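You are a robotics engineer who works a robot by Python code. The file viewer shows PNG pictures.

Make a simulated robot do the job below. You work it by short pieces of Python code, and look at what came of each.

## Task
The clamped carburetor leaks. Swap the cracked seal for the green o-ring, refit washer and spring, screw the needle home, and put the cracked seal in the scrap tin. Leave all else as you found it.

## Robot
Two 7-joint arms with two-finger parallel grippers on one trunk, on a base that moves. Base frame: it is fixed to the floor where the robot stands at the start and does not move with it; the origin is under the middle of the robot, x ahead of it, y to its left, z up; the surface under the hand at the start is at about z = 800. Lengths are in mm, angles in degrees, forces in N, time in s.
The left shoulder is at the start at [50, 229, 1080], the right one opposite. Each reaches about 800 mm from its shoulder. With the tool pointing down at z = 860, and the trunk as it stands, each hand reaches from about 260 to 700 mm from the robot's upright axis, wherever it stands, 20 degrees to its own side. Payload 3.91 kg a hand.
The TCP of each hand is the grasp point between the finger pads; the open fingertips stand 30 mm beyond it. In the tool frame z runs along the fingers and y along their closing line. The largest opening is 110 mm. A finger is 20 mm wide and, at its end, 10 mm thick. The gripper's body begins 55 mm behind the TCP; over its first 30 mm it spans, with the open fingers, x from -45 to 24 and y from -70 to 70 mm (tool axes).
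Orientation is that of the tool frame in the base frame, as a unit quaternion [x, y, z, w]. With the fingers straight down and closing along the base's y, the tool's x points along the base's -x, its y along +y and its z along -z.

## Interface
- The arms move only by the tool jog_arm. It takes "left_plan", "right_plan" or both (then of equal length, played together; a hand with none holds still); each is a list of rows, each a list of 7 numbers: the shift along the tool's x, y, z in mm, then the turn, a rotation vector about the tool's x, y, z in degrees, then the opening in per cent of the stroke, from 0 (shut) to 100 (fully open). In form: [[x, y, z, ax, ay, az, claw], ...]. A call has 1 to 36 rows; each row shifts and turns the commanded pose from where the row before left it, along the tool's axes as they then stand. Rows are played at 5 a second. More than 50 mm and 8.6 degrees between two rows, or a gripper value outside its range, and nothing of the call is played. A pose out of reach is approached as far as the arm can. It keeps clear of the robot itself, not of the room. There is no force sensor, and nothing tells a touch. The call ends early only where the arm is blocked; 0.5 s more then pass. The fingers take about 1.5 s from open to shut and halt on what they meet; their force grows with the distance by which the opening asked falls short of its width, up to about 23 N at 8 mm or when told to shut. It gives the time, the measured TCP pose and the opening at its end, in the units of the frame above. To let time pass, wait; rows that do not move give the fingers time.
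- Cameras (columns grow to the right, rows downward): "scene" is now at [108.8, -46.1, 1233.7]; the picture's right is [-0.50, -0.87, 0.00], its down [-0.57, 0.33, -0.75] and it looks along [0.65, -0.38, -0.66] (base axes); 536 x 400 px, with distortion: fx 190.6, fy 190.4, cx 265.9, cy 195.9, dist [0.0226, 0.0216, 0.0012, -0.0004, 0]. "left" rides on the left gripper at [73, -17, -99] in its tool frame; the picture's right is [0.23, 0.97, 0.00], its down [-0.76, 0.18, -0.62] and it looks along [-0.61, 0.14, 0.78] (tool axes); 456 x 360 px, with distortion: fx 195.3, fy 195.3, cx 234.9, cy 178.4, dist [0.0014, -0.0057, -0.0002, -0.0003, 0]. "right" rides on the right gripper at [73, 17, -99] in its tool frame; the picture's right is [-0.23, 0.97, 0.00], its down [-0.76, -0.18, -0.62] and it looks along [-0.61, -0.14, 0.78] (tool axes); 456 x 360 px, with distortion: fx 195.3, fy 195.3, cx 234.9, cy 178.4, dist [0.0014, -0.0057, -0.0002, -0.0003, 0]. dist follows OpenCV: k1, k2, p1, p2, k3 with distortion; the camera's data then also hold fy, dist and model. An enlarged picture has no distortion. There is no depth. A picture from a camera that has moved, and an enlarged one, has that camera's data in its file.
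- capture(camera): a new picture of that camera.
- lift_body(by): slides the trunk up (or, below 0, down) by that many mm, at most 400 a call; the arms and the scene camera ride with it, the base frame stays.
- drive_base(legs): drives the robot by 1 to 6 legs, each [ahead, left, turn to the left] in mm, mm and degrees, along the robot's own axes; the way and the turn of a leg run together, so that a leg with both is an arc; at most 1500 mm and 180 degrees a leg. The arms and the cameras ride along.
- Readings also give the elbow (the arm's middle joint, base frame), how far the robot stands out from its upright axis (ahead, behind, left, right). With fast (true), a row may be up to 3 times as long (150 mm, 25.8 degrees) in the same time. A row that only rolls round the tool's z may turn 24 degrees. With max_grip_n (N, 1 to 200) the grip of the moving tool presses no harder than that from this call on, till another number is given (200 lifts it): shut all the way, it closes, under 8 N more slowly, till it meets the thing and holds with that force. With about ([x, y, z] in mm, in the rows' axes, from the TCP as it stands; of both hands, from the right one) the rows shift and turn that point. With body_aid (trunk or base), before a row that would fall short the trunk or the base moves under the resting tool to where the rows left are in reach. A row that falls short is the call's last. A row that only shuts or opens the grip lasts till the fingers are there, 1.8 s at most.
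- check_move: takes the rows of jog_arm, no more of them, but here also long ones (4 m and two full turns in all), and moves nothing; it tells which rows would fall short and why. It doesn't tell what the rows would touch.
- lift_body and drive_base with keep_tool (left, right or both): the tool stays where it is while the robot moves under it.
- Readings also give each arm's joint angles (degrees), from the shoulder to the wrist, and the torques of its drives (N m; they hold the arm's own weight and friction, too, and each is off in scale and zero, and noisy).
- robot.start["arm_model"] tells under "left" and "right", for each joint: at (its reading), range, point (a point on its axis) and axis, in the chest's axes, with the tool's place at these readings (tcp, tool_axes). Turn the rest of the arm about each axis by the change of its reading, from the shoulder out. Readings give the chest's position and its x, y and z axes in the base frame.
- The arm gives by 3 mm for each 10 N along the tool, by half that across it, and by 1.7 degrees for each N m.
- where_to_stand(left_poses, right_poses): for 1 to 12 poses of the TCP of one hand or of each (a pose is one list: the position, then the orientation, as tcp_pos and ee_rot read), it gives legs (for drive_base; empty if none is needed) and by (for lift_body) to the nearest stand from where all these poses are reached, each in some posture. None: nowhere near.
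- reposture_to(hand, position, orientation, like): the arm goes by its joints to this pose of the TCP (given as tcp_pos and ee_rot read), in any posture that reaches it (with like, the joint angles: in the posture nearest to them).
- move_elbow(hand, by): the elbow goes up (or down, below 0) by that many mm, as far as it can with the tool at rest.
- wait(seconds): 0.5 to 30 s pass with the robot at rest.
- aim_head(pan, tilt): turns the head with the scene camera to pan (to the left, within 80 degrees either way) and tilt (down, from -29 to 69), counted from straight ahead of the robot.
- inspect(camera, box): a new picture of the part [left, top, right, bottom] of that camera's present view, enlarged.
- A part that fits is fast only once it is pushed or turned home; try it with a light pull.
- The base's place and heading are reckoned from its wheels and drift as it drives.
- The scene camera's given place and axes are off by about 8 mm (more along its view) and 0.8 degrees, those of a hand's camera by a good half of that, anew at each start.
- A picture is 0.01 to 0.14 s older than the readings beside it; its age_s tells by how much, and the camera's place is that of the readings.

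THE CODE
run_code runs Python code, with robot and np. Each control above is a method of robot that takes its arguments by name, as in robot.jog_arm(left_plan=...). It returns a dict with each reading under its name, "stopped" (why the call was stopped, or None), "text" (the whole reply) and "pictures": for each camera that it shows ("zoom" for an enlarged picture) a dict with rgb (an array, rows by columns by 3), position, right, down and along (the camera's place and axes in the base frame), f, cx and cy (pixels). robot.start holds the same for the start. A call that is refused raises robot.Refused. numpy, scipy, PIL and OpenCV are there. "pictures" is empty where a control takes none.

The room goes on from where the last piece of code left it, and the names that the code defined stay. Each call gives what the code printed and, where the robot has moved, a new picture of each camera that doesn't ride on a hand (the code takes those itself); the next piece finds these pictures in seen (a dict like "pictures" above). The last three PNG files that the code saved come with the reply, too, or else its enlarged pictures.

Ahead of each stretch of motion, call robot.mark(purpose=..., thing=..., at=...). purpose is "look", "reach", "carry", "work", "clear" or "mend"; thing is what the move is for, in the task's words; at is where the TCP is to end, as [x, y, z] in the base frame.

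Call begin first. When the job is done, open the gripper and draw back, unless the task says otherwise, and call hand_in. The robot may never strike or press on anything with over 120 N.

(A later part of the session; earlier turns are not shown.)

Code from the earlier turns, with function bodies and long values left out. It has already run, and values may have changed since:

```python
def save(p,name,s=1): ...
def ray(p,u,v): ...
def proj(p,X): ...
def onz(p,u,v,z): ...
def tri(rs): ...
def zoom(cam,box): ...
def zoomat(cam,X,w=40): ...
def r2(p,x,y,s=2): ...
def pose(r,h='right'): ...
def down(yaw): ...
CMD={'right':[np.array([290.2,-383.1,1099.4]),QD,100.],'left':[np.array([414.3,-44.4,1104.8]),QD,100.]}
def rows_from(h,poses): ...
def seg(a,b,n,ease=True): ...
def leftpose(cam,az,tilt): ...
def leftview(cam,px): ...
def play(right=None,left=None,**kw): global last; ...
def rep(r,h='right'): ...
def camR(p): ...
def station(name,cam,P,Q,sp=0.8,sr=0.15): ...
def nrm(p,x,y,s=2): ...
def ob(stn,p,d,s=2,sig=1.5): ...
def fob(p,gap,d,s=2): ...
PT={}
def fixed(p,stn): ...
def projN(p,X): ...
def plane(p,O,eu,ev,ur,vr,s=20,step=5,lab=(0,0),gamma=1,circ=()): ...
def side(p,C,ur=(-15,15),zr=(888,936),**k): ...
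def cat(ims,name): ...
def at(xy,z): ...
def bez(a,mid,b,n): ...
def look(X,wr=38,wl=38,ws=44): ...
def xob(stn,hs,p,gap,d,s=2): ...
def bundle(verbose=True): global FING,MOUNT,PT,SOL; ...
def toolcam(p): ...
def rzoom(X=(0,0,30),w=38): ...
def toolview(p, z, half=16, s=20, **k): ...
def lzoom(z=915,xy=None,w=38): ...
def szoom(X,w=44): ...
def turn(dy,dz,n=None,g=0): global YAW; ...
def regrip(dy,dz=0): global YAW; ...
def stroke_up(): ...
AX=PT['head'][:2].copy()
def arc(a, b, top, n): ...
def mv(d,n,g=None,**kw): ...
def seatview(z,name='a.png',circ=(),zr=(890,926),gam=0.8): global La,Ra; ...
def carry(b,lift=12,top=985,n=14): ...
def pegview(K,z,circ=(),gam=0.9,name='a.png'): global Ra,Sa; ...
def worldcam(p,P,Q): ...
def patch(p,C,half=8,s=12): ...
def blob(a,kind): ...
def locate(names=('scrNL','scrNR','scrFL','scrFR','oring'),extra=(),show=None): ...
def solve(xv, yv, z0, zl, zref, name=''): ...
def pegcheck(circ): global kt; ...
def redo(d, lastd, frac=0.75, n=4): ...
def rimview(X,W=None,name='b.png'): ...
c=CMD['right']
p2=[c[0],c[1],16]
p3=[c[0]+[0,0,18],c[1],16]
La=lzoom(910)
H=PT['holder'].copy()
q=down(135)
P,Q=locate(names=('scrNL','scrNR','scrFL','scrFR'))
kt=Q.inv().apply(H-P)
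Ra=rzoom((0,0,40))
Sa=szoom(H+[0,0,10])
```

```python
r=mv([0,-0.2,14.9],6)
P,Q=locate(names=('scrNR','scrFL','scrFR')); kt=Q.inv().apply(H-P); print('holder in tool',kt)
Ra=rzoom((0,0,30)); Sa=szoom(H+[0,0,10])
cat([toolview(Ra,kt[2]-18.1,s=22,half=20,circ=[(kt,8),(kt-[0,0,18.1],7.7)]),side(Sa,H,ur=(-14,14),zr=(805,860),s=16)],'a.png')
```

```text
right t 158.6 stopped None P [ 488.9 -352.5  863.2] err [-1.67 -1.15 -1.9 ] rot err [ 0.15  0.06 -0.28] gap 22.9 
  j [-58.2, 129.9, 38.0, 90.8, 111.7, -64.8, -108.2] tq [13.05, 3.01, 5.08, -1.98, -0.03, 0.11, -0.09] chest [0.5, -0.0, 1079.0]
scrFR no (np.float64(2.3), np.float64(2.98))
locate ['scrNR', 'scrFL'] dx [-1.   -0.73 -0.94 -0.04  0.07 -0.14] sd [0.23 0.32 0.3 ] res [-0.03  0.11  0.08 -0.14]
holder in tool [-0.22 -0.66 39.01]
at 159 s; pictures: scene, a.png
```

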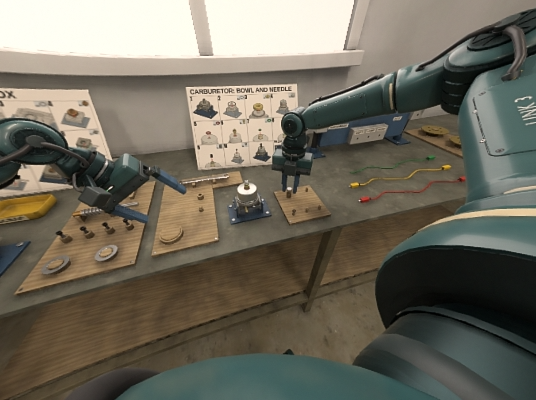

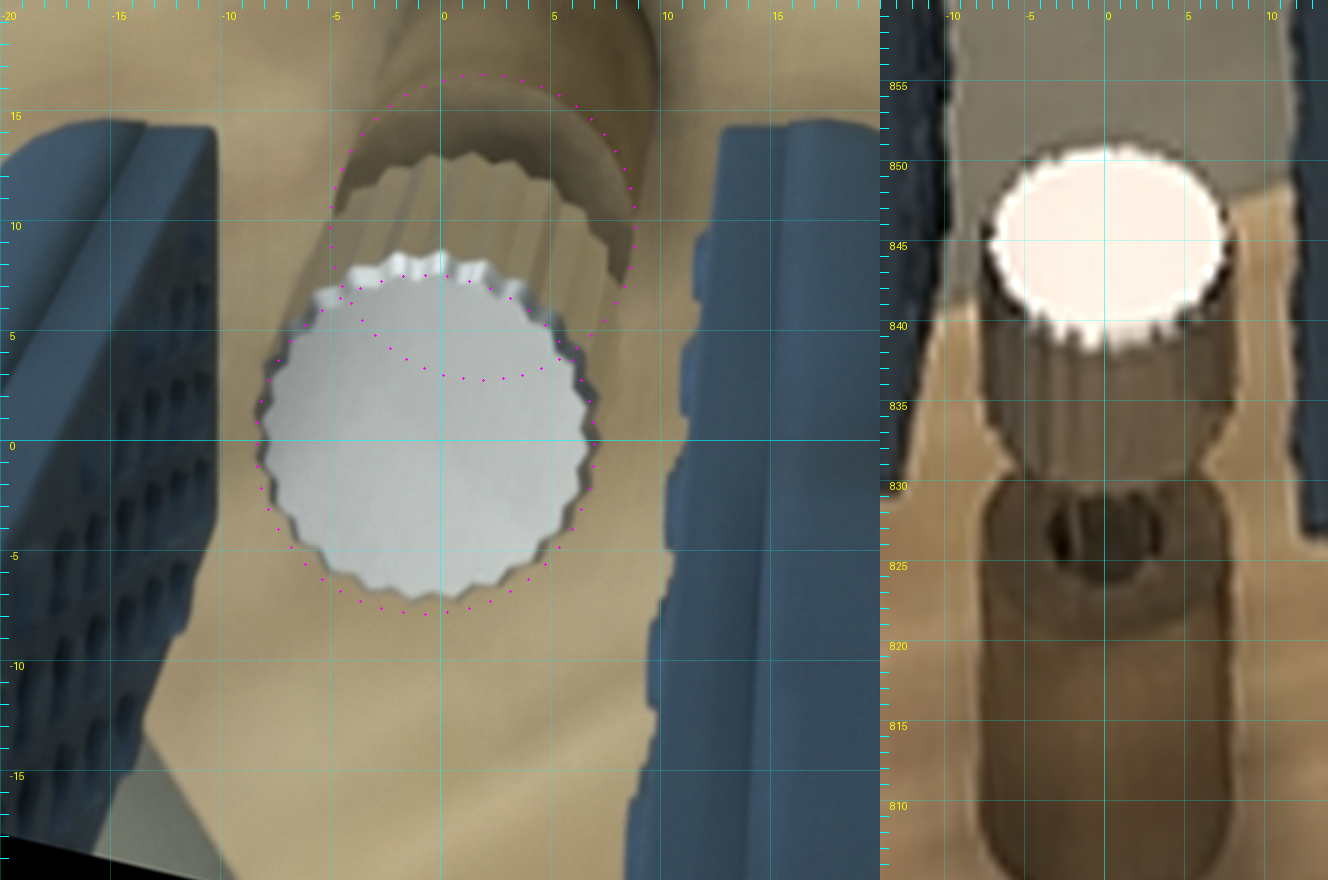

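```python
c=CMD['right']; a=[c[0]+c[1].apply([0,-0.4,0]),c[1],c[2]]
r=play(right=[a,[a[0],a[1],0]],max_grip_n=200)
Ra=rzoom((0,0,30)); A=toolview(Ra,21,s=18,half=18,circ=[((0,0,21),7.7)])
robot.mark(purpose='carry',thing='needle',at=list(at(AX,955)))
c=CMD['right']; up=[c[0]+[0,0,26],c[1],0]
ps=seg(c,up,5)+arc(up,[at([502.0,-210.4],983),down(198),0],1020,15); YAW=198
print(np.array([p[0] for p in ps])[5:])
print(robot.check_move(right_plan=rows_from('right',ps))['text'])
r=play(right=ps)
Ra=rzoom((0,0,50)); La=lzoom(922); Sa=szoom(at(AX,925))
cat([A,side(La,AX,ur=(-12,12),zr=(895,955),s=16,gamma=0.7),side(Sa,AX,ur=(-12,12),zr=(895,955),s=16)],'a.png')
cat([toolview(Ra,56.5,s=28,half=14,gamma=0.8),toolview(Ra,21,s=20,half=16,circ=[((0,0,21),7.7)])],'b.png')
```

```text
right t 159.3 stopped None P [ 489.1 -351.7  864.2] err [-1.75 -0.63 -0.9 ] rot err [ 0.15  0.06 -0.28] gap 14.7 
  j [-58.3, 130.0, 38.0, 90.7, 111.7, -64.7, -108.1] tq [12.6, 3.81, 5.34, -2.27, 0.01, 0.05, -0.14] chest [0.5, -0.0, 1079.0]
[[ 490.9  -350.42  905.85]
 [ 491.11 -347.79  923.14]
 [ 491.55 -342.31  941.27]
 [ 492.25 -333.49  958.67]
 [ 493.21 -321.34  974.12]
 [ 494.4  -306.36  986.71]
 [ 495.73 -289.5   995.96]
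 [ 497.12 -271.97 1001.71]
 [ 498.46 -255.11 1004.16]
 [ 499.64 -240.13 1003.75]
 [ 500.61 -227.98 1001.12]
 [ 501.31 -219.16  996.98]
 [ 501.74 -213.68  992.11]
 [ 501.95 -211.05  987.23]
 [ 502.   -210.4   983.  ]]
every row is in reach
right t 163.7 stopped None P [ 501.5 -210.4  983.2] err [-0.5  0.   0.2] rot err [-0.21 -0.15 -0.17] gap 14.6 
  j [-54.9, 144.5, 55.0, 89.5, 118.5, -79.1, -155.4] tq [13.76, 0.91, 5.66, -2.75, -0.07, 0.13, -0.1] chest [0.5, -0.0, 1079.0]
at 164 s; pictures: scene, a.png, b.png
```

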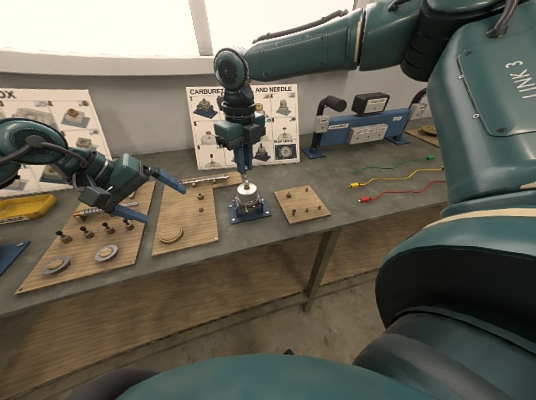

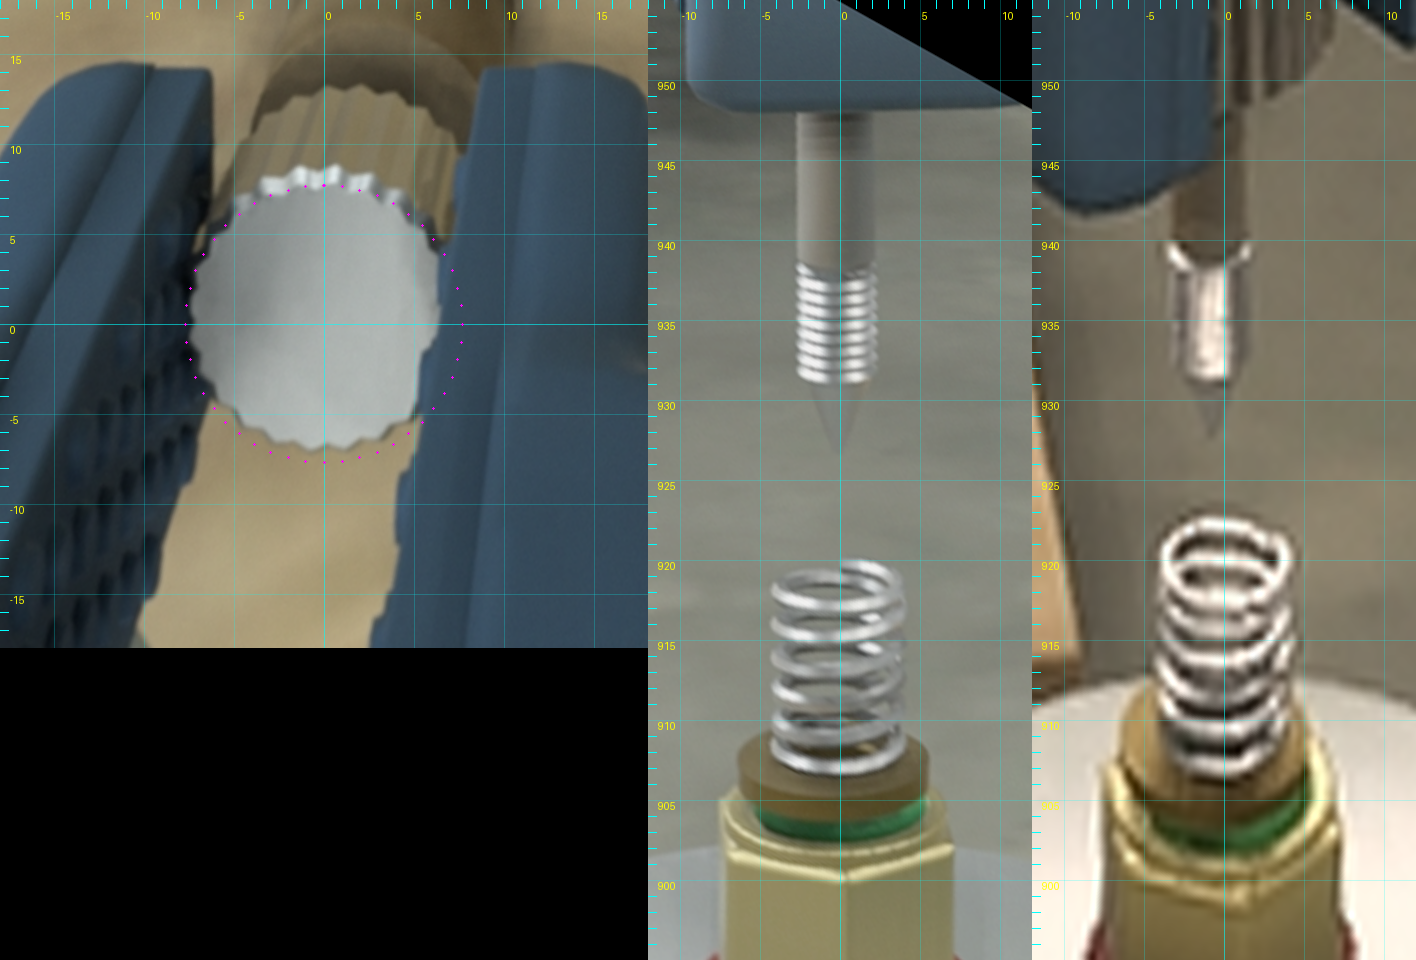

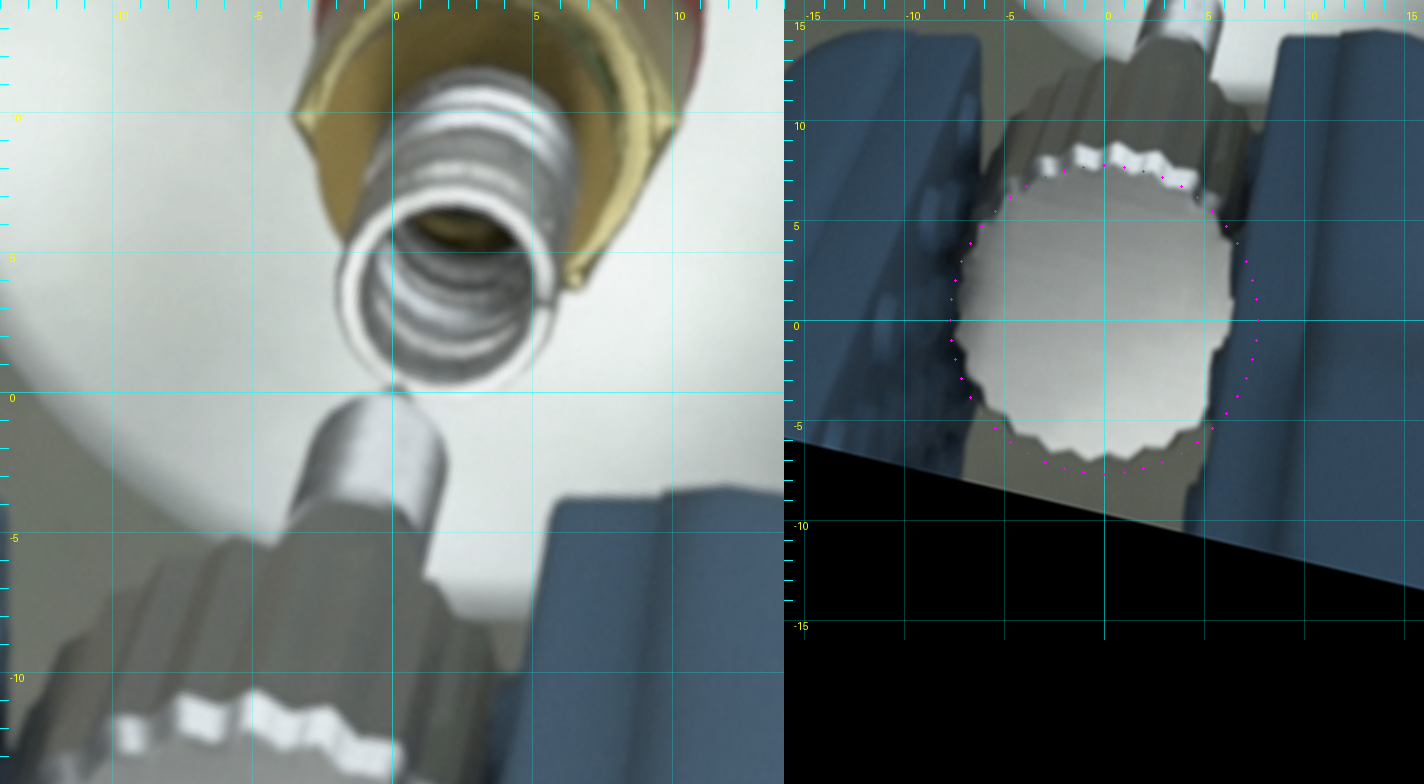

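```python
def mvw(d,n,**kw):
    c=CMD['right']; return play(right=seg(c,[c[0]+np.array(d,float),c[1],c[2]],n),**kw)
def needleview(zr=(895,945),s=20):
    global Ra,La,Sa
    Ra=rzoom((0,0,42)); La=lzoom(915); Sa=szoom(at(AX,920))
    cat([side(La,AX,ur=(-12,12),zr=zr,s=s,gamma=0.7),side(Sa,AX,ur=(-12,12),zr=zr,s=s),toolview(Ra,45,s=s,half=18,gamma=0.8)],'a.png')
r=mvw([0.1,-0.7,-9.5],8)
needleview()
```

```text
right t 165.4 stopped None P [ 502.7 -211.   975.2] err [0.6 0.1 1.7] rot err [-0.23 -0.04 -0.28] gap 14.6 
  j [-55.7, 144.4, 54.6, 89.5, 117.9, -78.2, -155.4] tq [14.23, 0.68, 5.42, -2.65, -0.05, 0.11, -0.02] chest [0.5, -0.0, 1079.0]
at 165 s; pictures: scene, a.png
```

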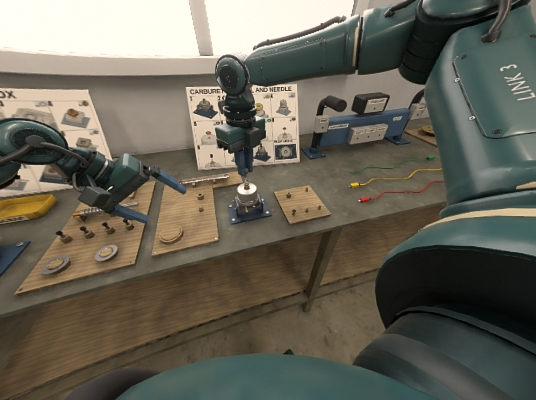

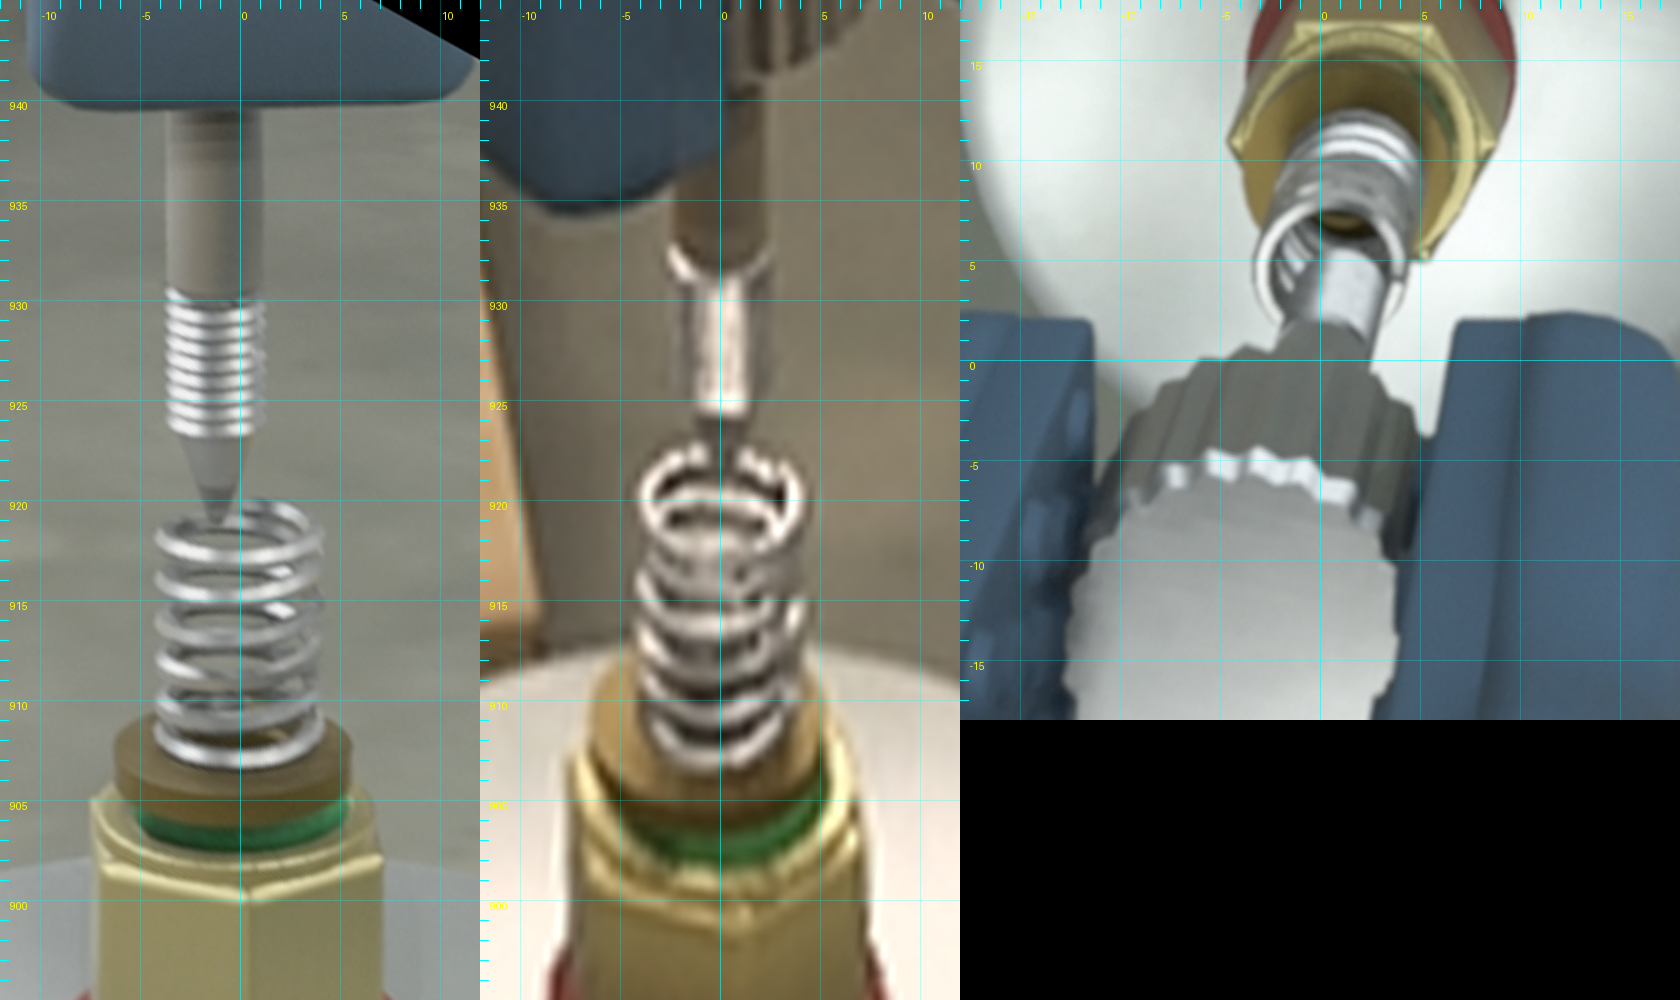

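```python
def off(ul,us):
    d=np.linalg.solve([[-0.98,-0.2],[-0.376,-0.926]],[ul,us]); print('needle off axis',d); return d
off(-1.1,0.1)
r=mvw([-0.6,0.3,-1.0],4)
needleview()
```

```text
needle off axis [ 1.25 -0.61]
right t 166.6 stopped None P [ 500.5 -210.   973. ] err [-1.   0.8  0.5] rot err [-0.23 -0.04 -0.28] gap 14.6 
  j [-55.5, 144.2, 54.5, 90.3, 117.8, -77.9, -155.0] tq [14.71, 0.96, 5.6, -2.73, -0.09, 0.1, 0.02] chest [0.5, -0.0, 1079.0]
at 167 s; pictures: scene, a.png
```

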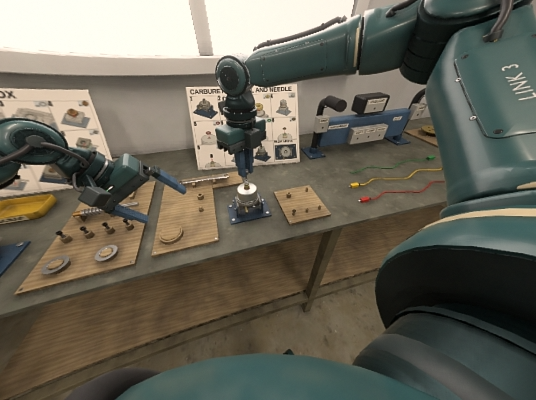

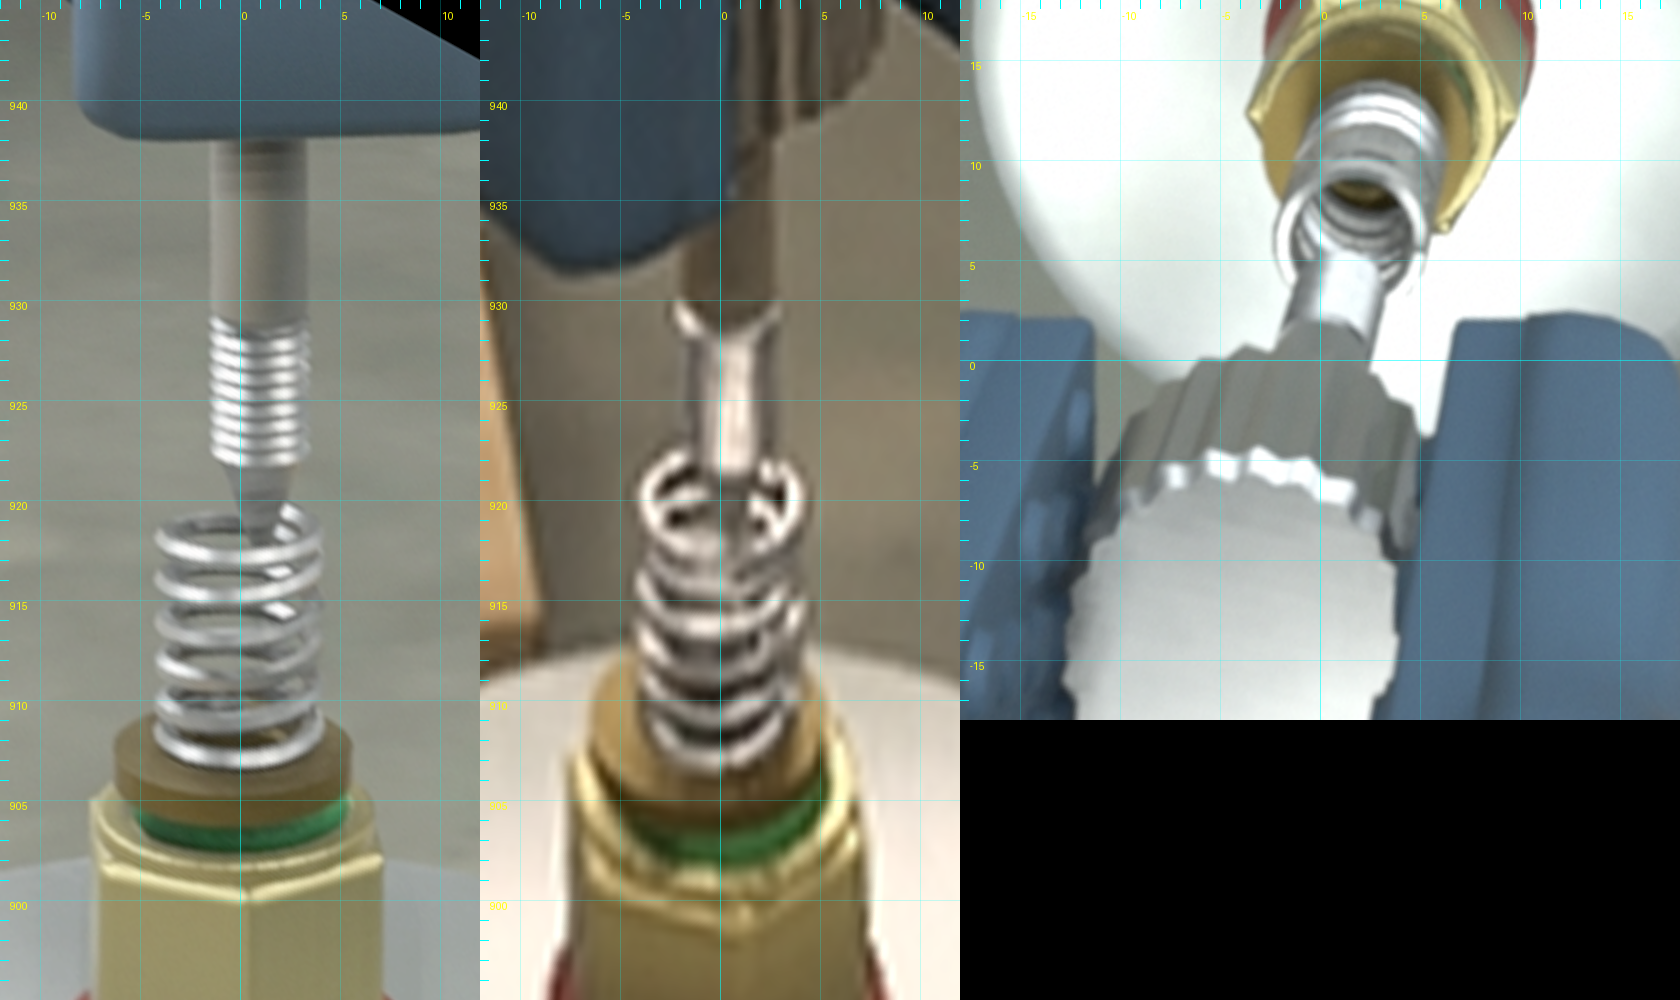

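```python
off(1.1,0.45)
r=mvw([0.6,0,-0.3],4)
needleview()
```

```text
needle off axis [-1.12 -0.03]
right t 167.7 stopped None P [ 503.6 -210.5  972. ] err [ 1.5  0.3 -0.2] rot err [-0.23 -0.04 -0.28] gap 14.6 
  j [-55.8, 144.2, 54.5, 89.8, 117.7, -77.9, -155.3] tq [13.52, 1.86, 5.49, -3.08, 0.06, 0.02, -0.09] chest [0.5, -0.0, 1079.0]
at 168 s; pictures: scene, a.png
```

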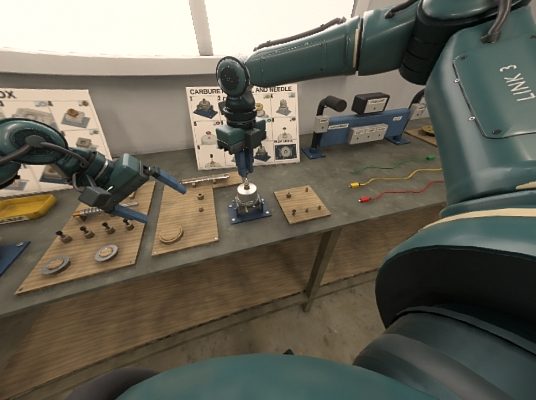

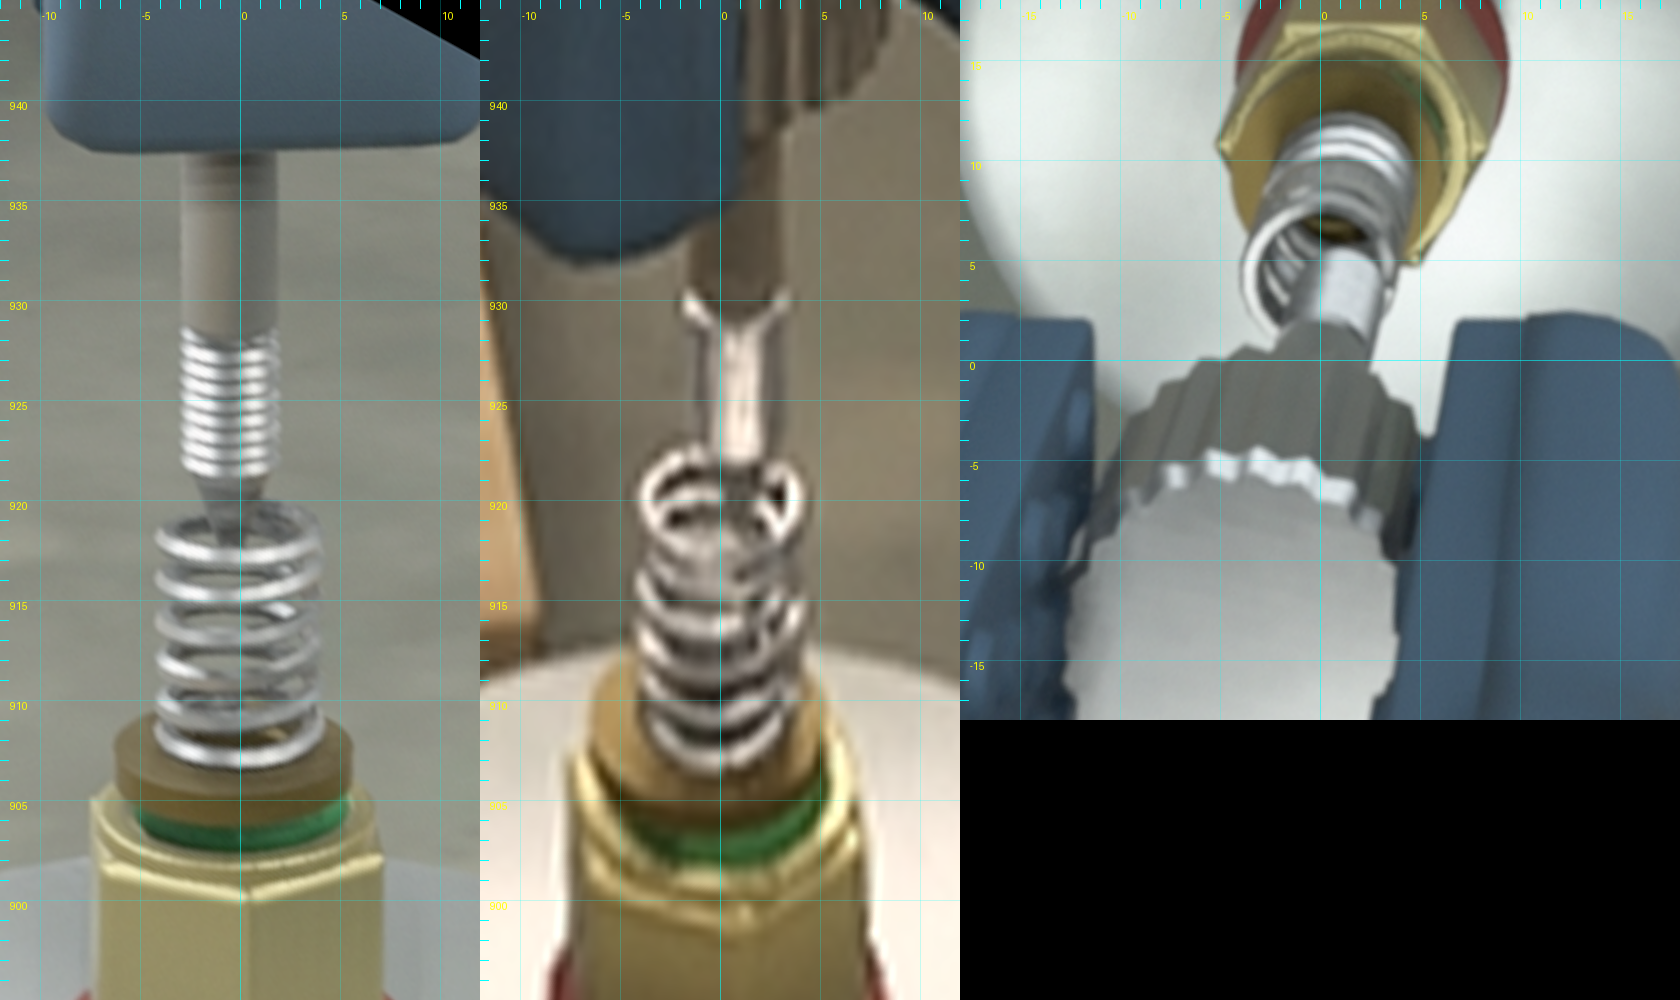

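```python
off(-0.4,0.85)
r=mvw([0,0.25,-1.5],4)
needleview()
```

```text
needle off axis [ 0.65 -1.18]
right t 168.7 stopped None P [ 503.4 -212.9  970.9] err [ 1.3  -2.35  0.2 ] rot err [-0.23 -0.04 -0.28] gap 14.6 
  j [-55.9, 144.2, 54.5, 89.8, 117.7, -77.8, -155.3] tq [14.81, 1.86, 5.98, -3.2, 0.09, 0.01, -0.12] chest [0.6, -0.0, 1079.0]
at 169 s; pictures: scene, a.png
```

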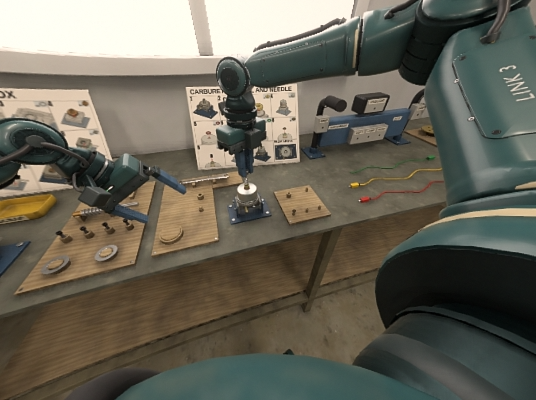

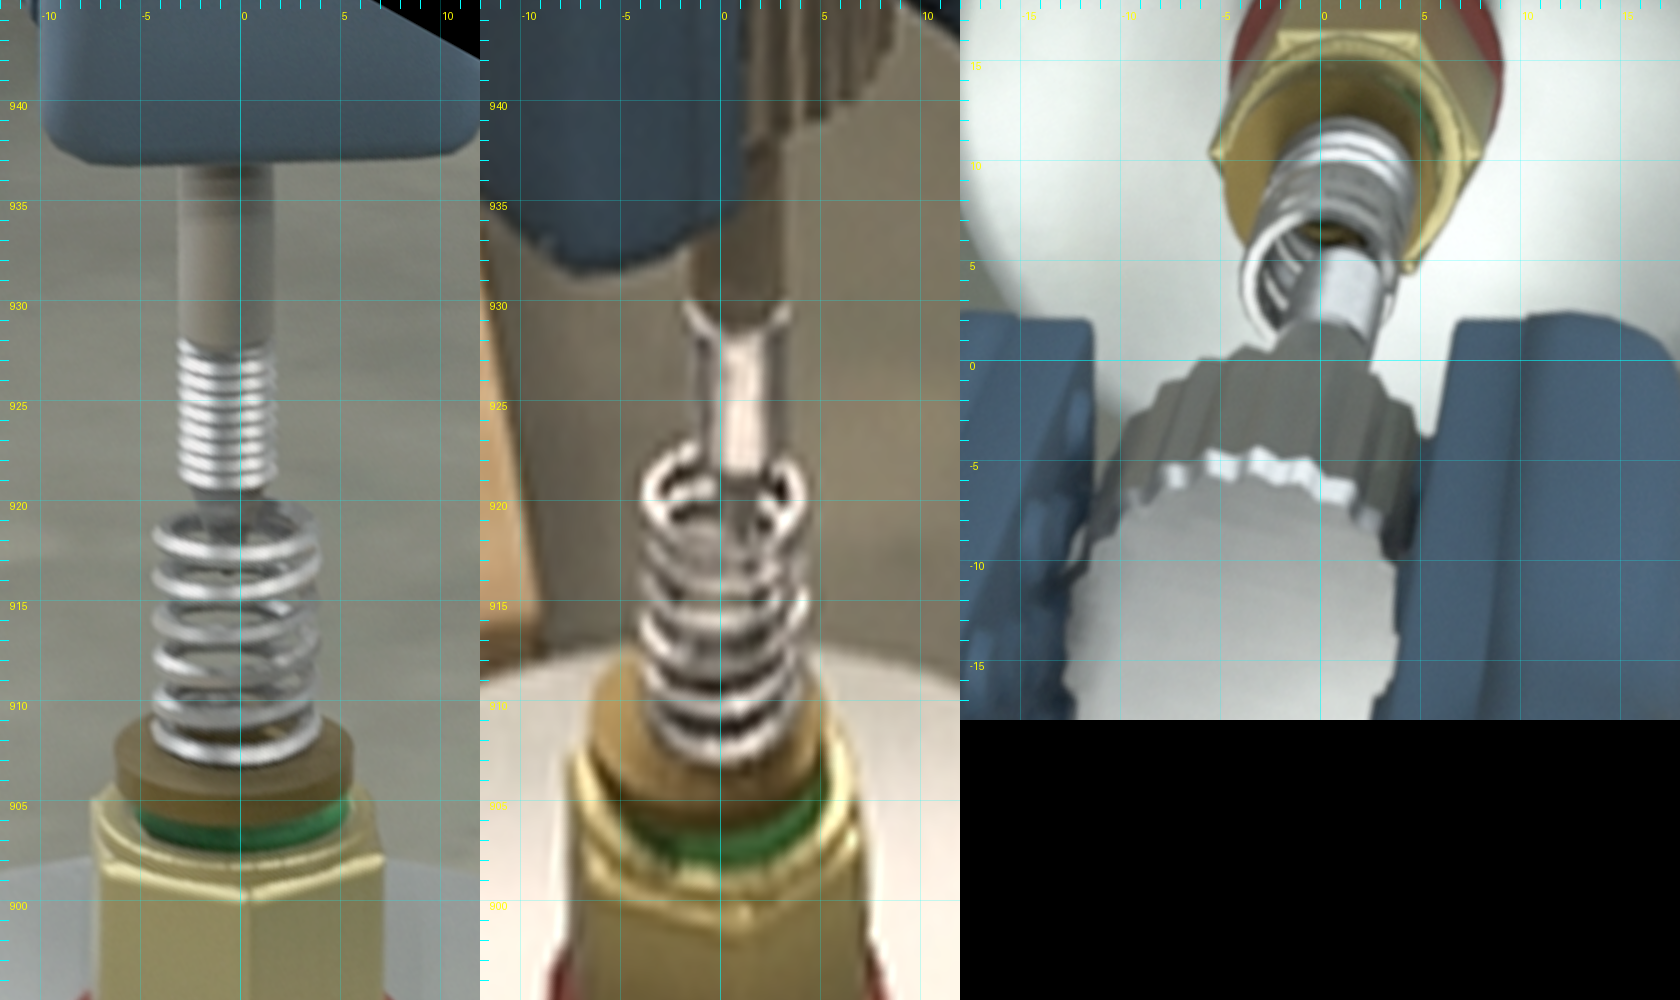

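```python
r=mvw([-0.25,0.35,0],3)
needleview()
```

```text
right t 169.5 stopped None P [ 502.3 -209.5  972.2] err [0.45 0.7  1.5 ] rot err [-0.23 -0.04 -0.28] gap 14.6 
  j [-55.8, 144.3, 54.5, 89.9, 117.8, -77.8, -155.1] tq [13.82, 1.87, 5.78, -2.93, -0.01, 0.04, -0.05] chest [0.5, -0.0, 1079.0]
at 170 s; pictures: scene, a.png
```

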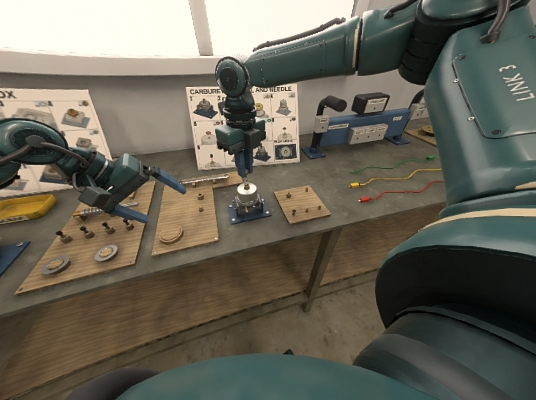

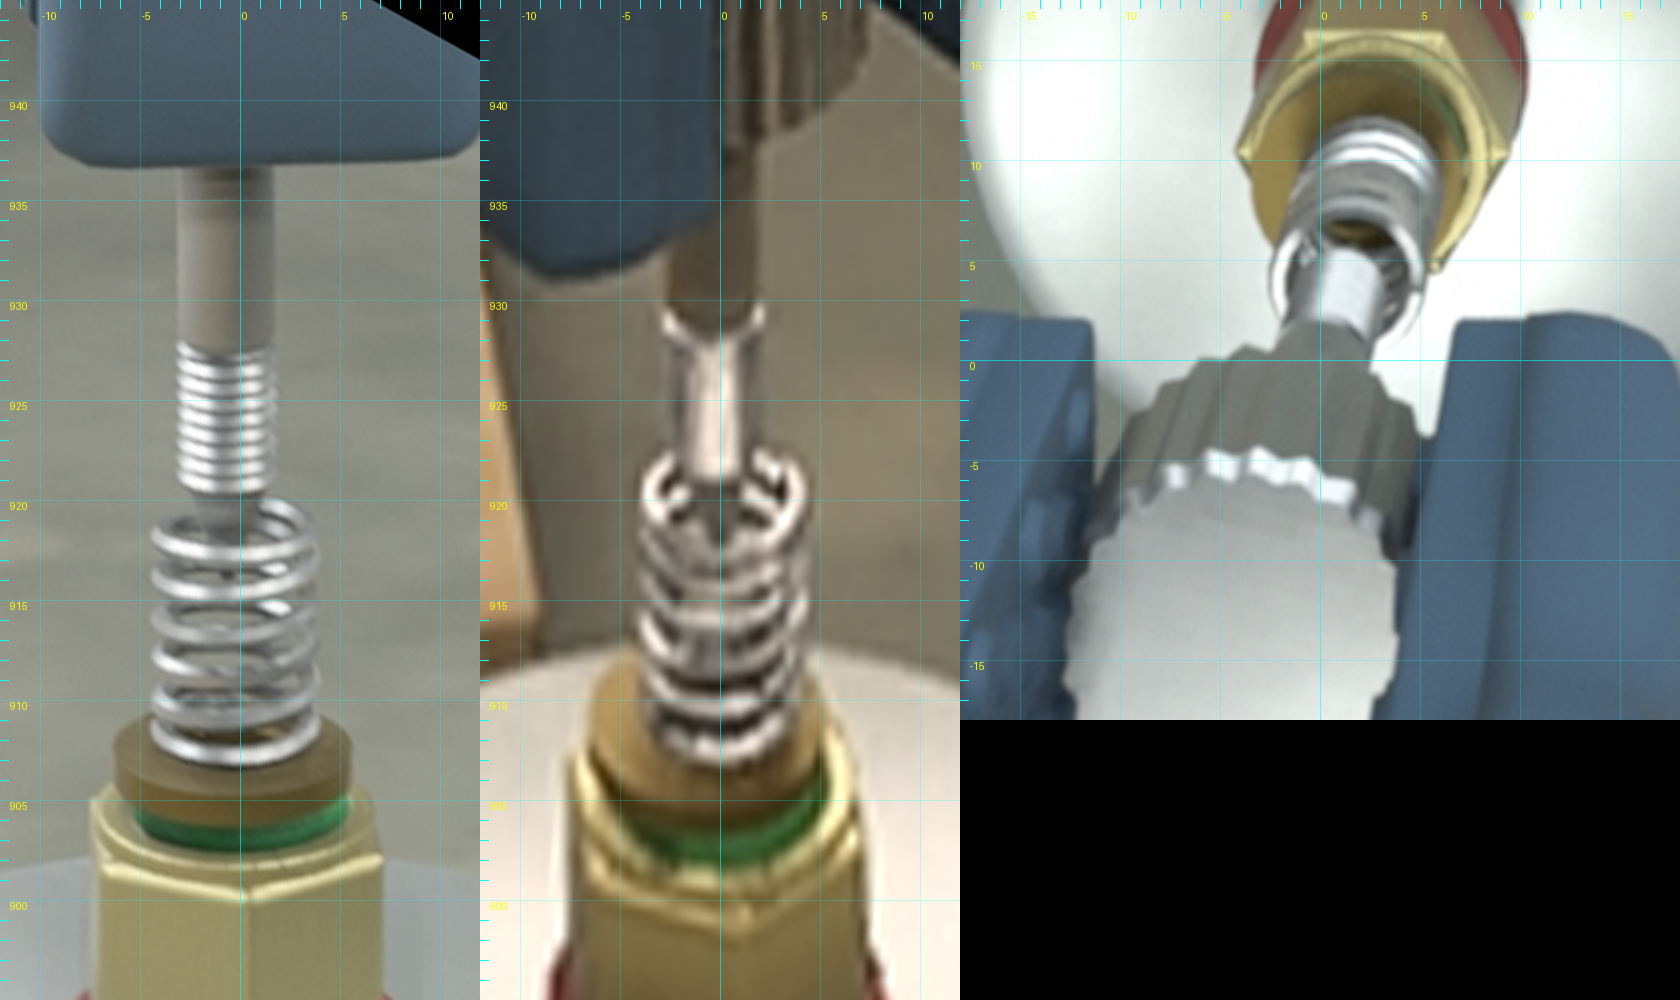

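```python
off(-0.55,-0.3)
r=mvw([-0.1,0,-8.5],9)
needleview(zr=(893,938))
```

```text
needle off axis [0.54 0.1 ]
right t 171.5 stopped None P [ 502.4 -211.9  962.9] err [ 0.65 -1.7   0.7 ] rot err [-0.23 -0.04 -0.28] gap 14.6 
  j [-56.5, 144.1, 54.1, 90.4, 117.1, -76.7, -154.9] tq [14.06, 1.85, 5.51, -3.4, -0.03, 0.12, -0.09] chest [0.5, -0.0, 1079.0]
at 172 s; pictures: scene, a.png
```

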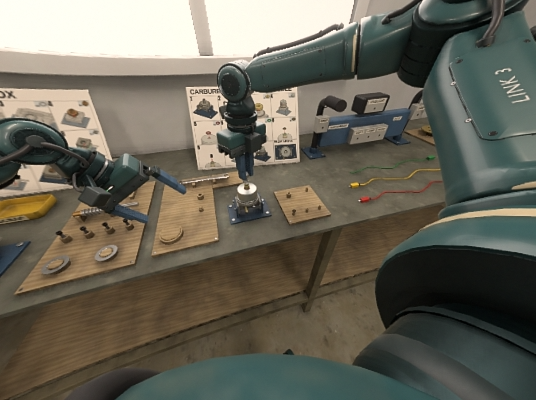

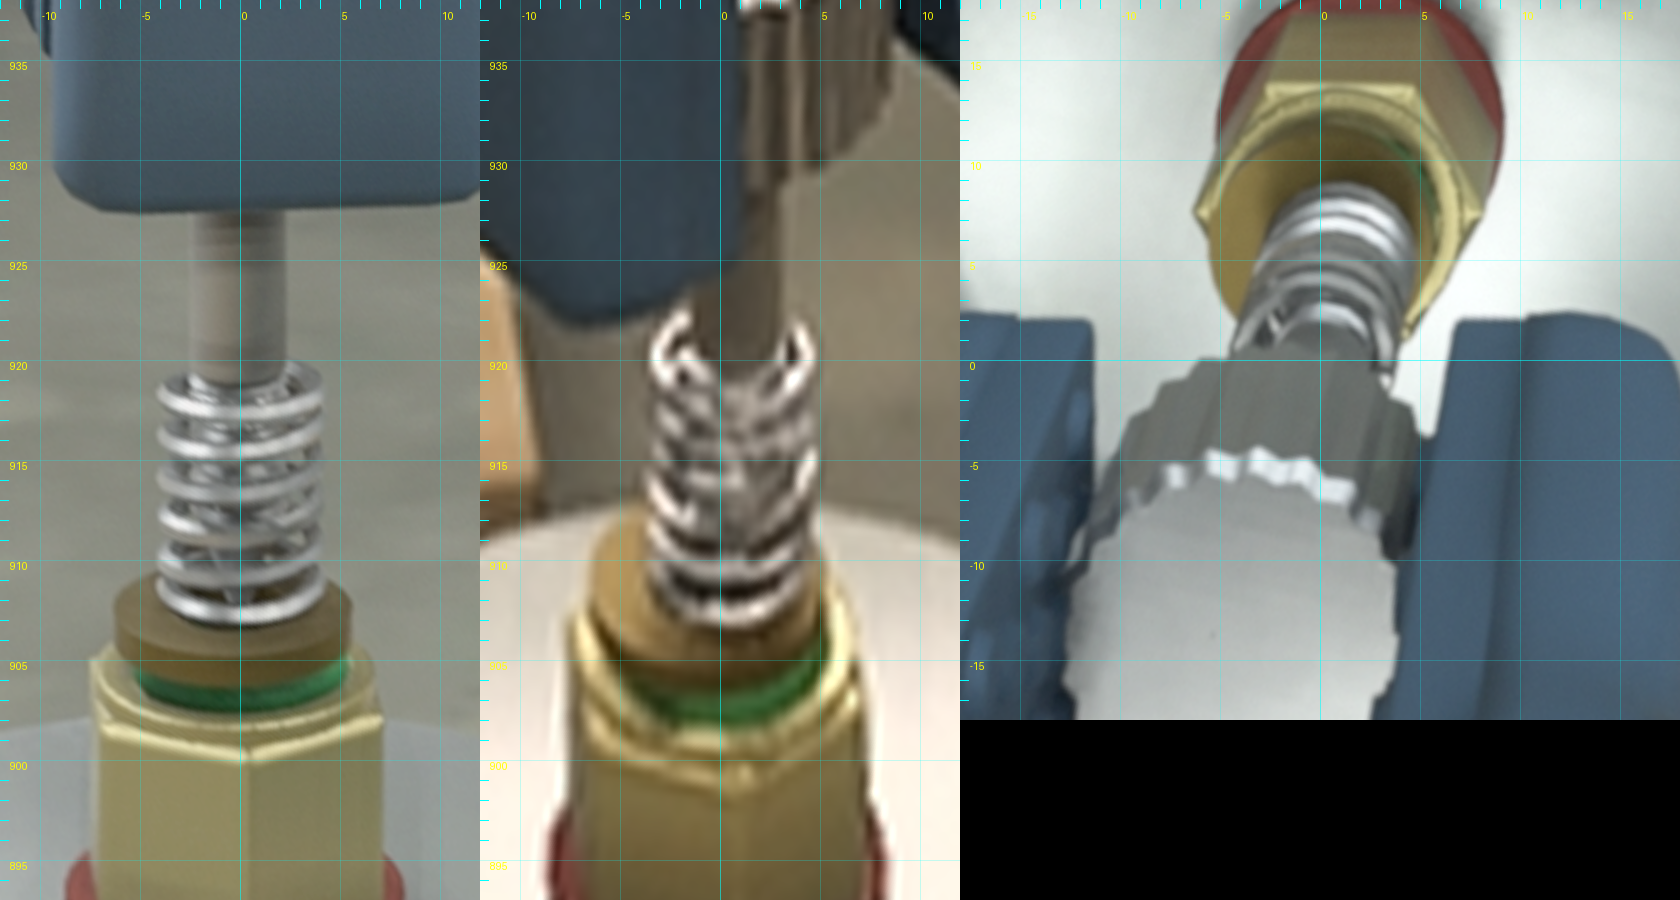

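```python
off(0.1,0.9)
r=mvw([-0.05,0.45,-0.8],3)
needleview(zr=(893,938))
```

```text
needle off axis [ 0.11 -1.01]
right t 172.4 stopped None P [ 501.9 -210.7  961.2] err [ 0.2  -0.95 -0.2 ] rot err [-0.23 -0.04 -0.28] gap 14.6 
  j [-56.6, 144.3, 54.1, 90.6, 117.1, -76.5, -154.7] tq [13.82, 1.34, 5.66, -2.54, -0.06, 0.11, -0.08] chest [0.5, -0.0, 1079.0]
at 172 s; pictures: scene, a.png
```

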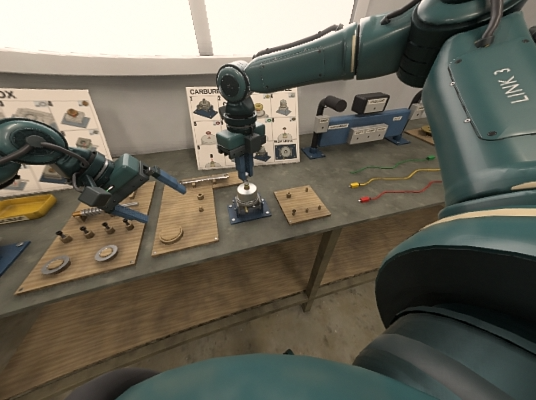

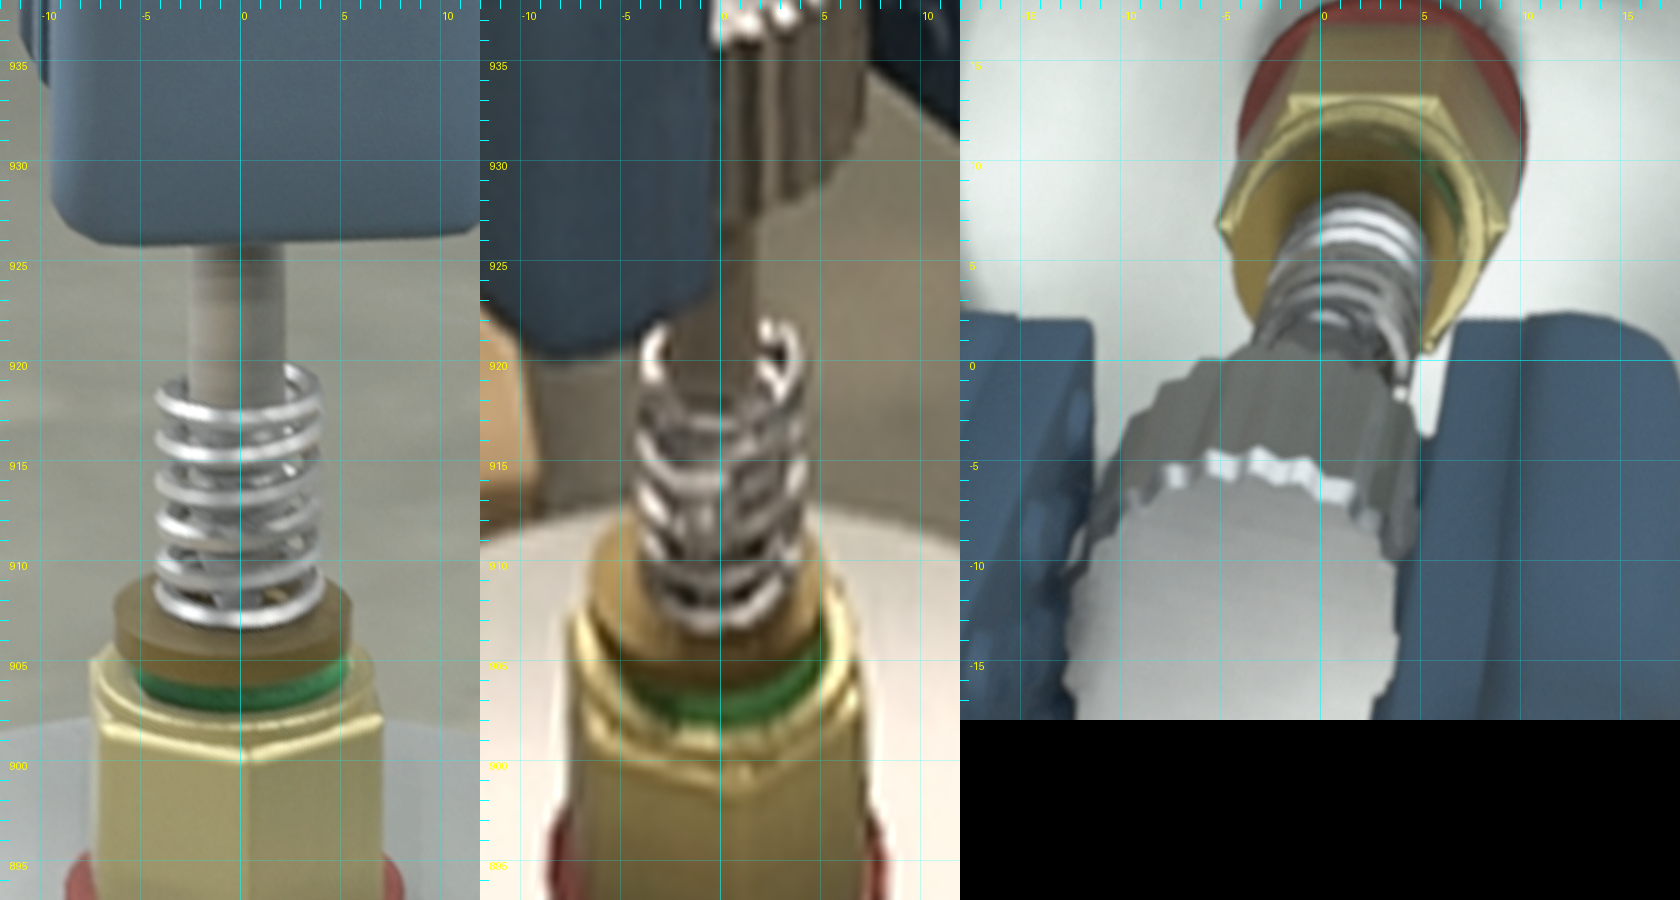

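```python
r=mvw([0,0,-9.3],10)
needleview(zr=(893,938))
```

```text
right t 174.6 stopped None P [ 502.2 -211.4  953.7] err [ 0.5  -1.65  1.6 ] rot err [-0.23 -0.04 -0.28] gap 14.6 
  j [-57.3, 144.2, 53.7, 90.8, 116.5, -75.6, -154.5] tq [12.64, 1.9, 5.33, -2.46, 0.15, 0.14, -0.08] chest [0.4, -0.1, 1079.1]
at 175 s; pictures: scene, a.png
```

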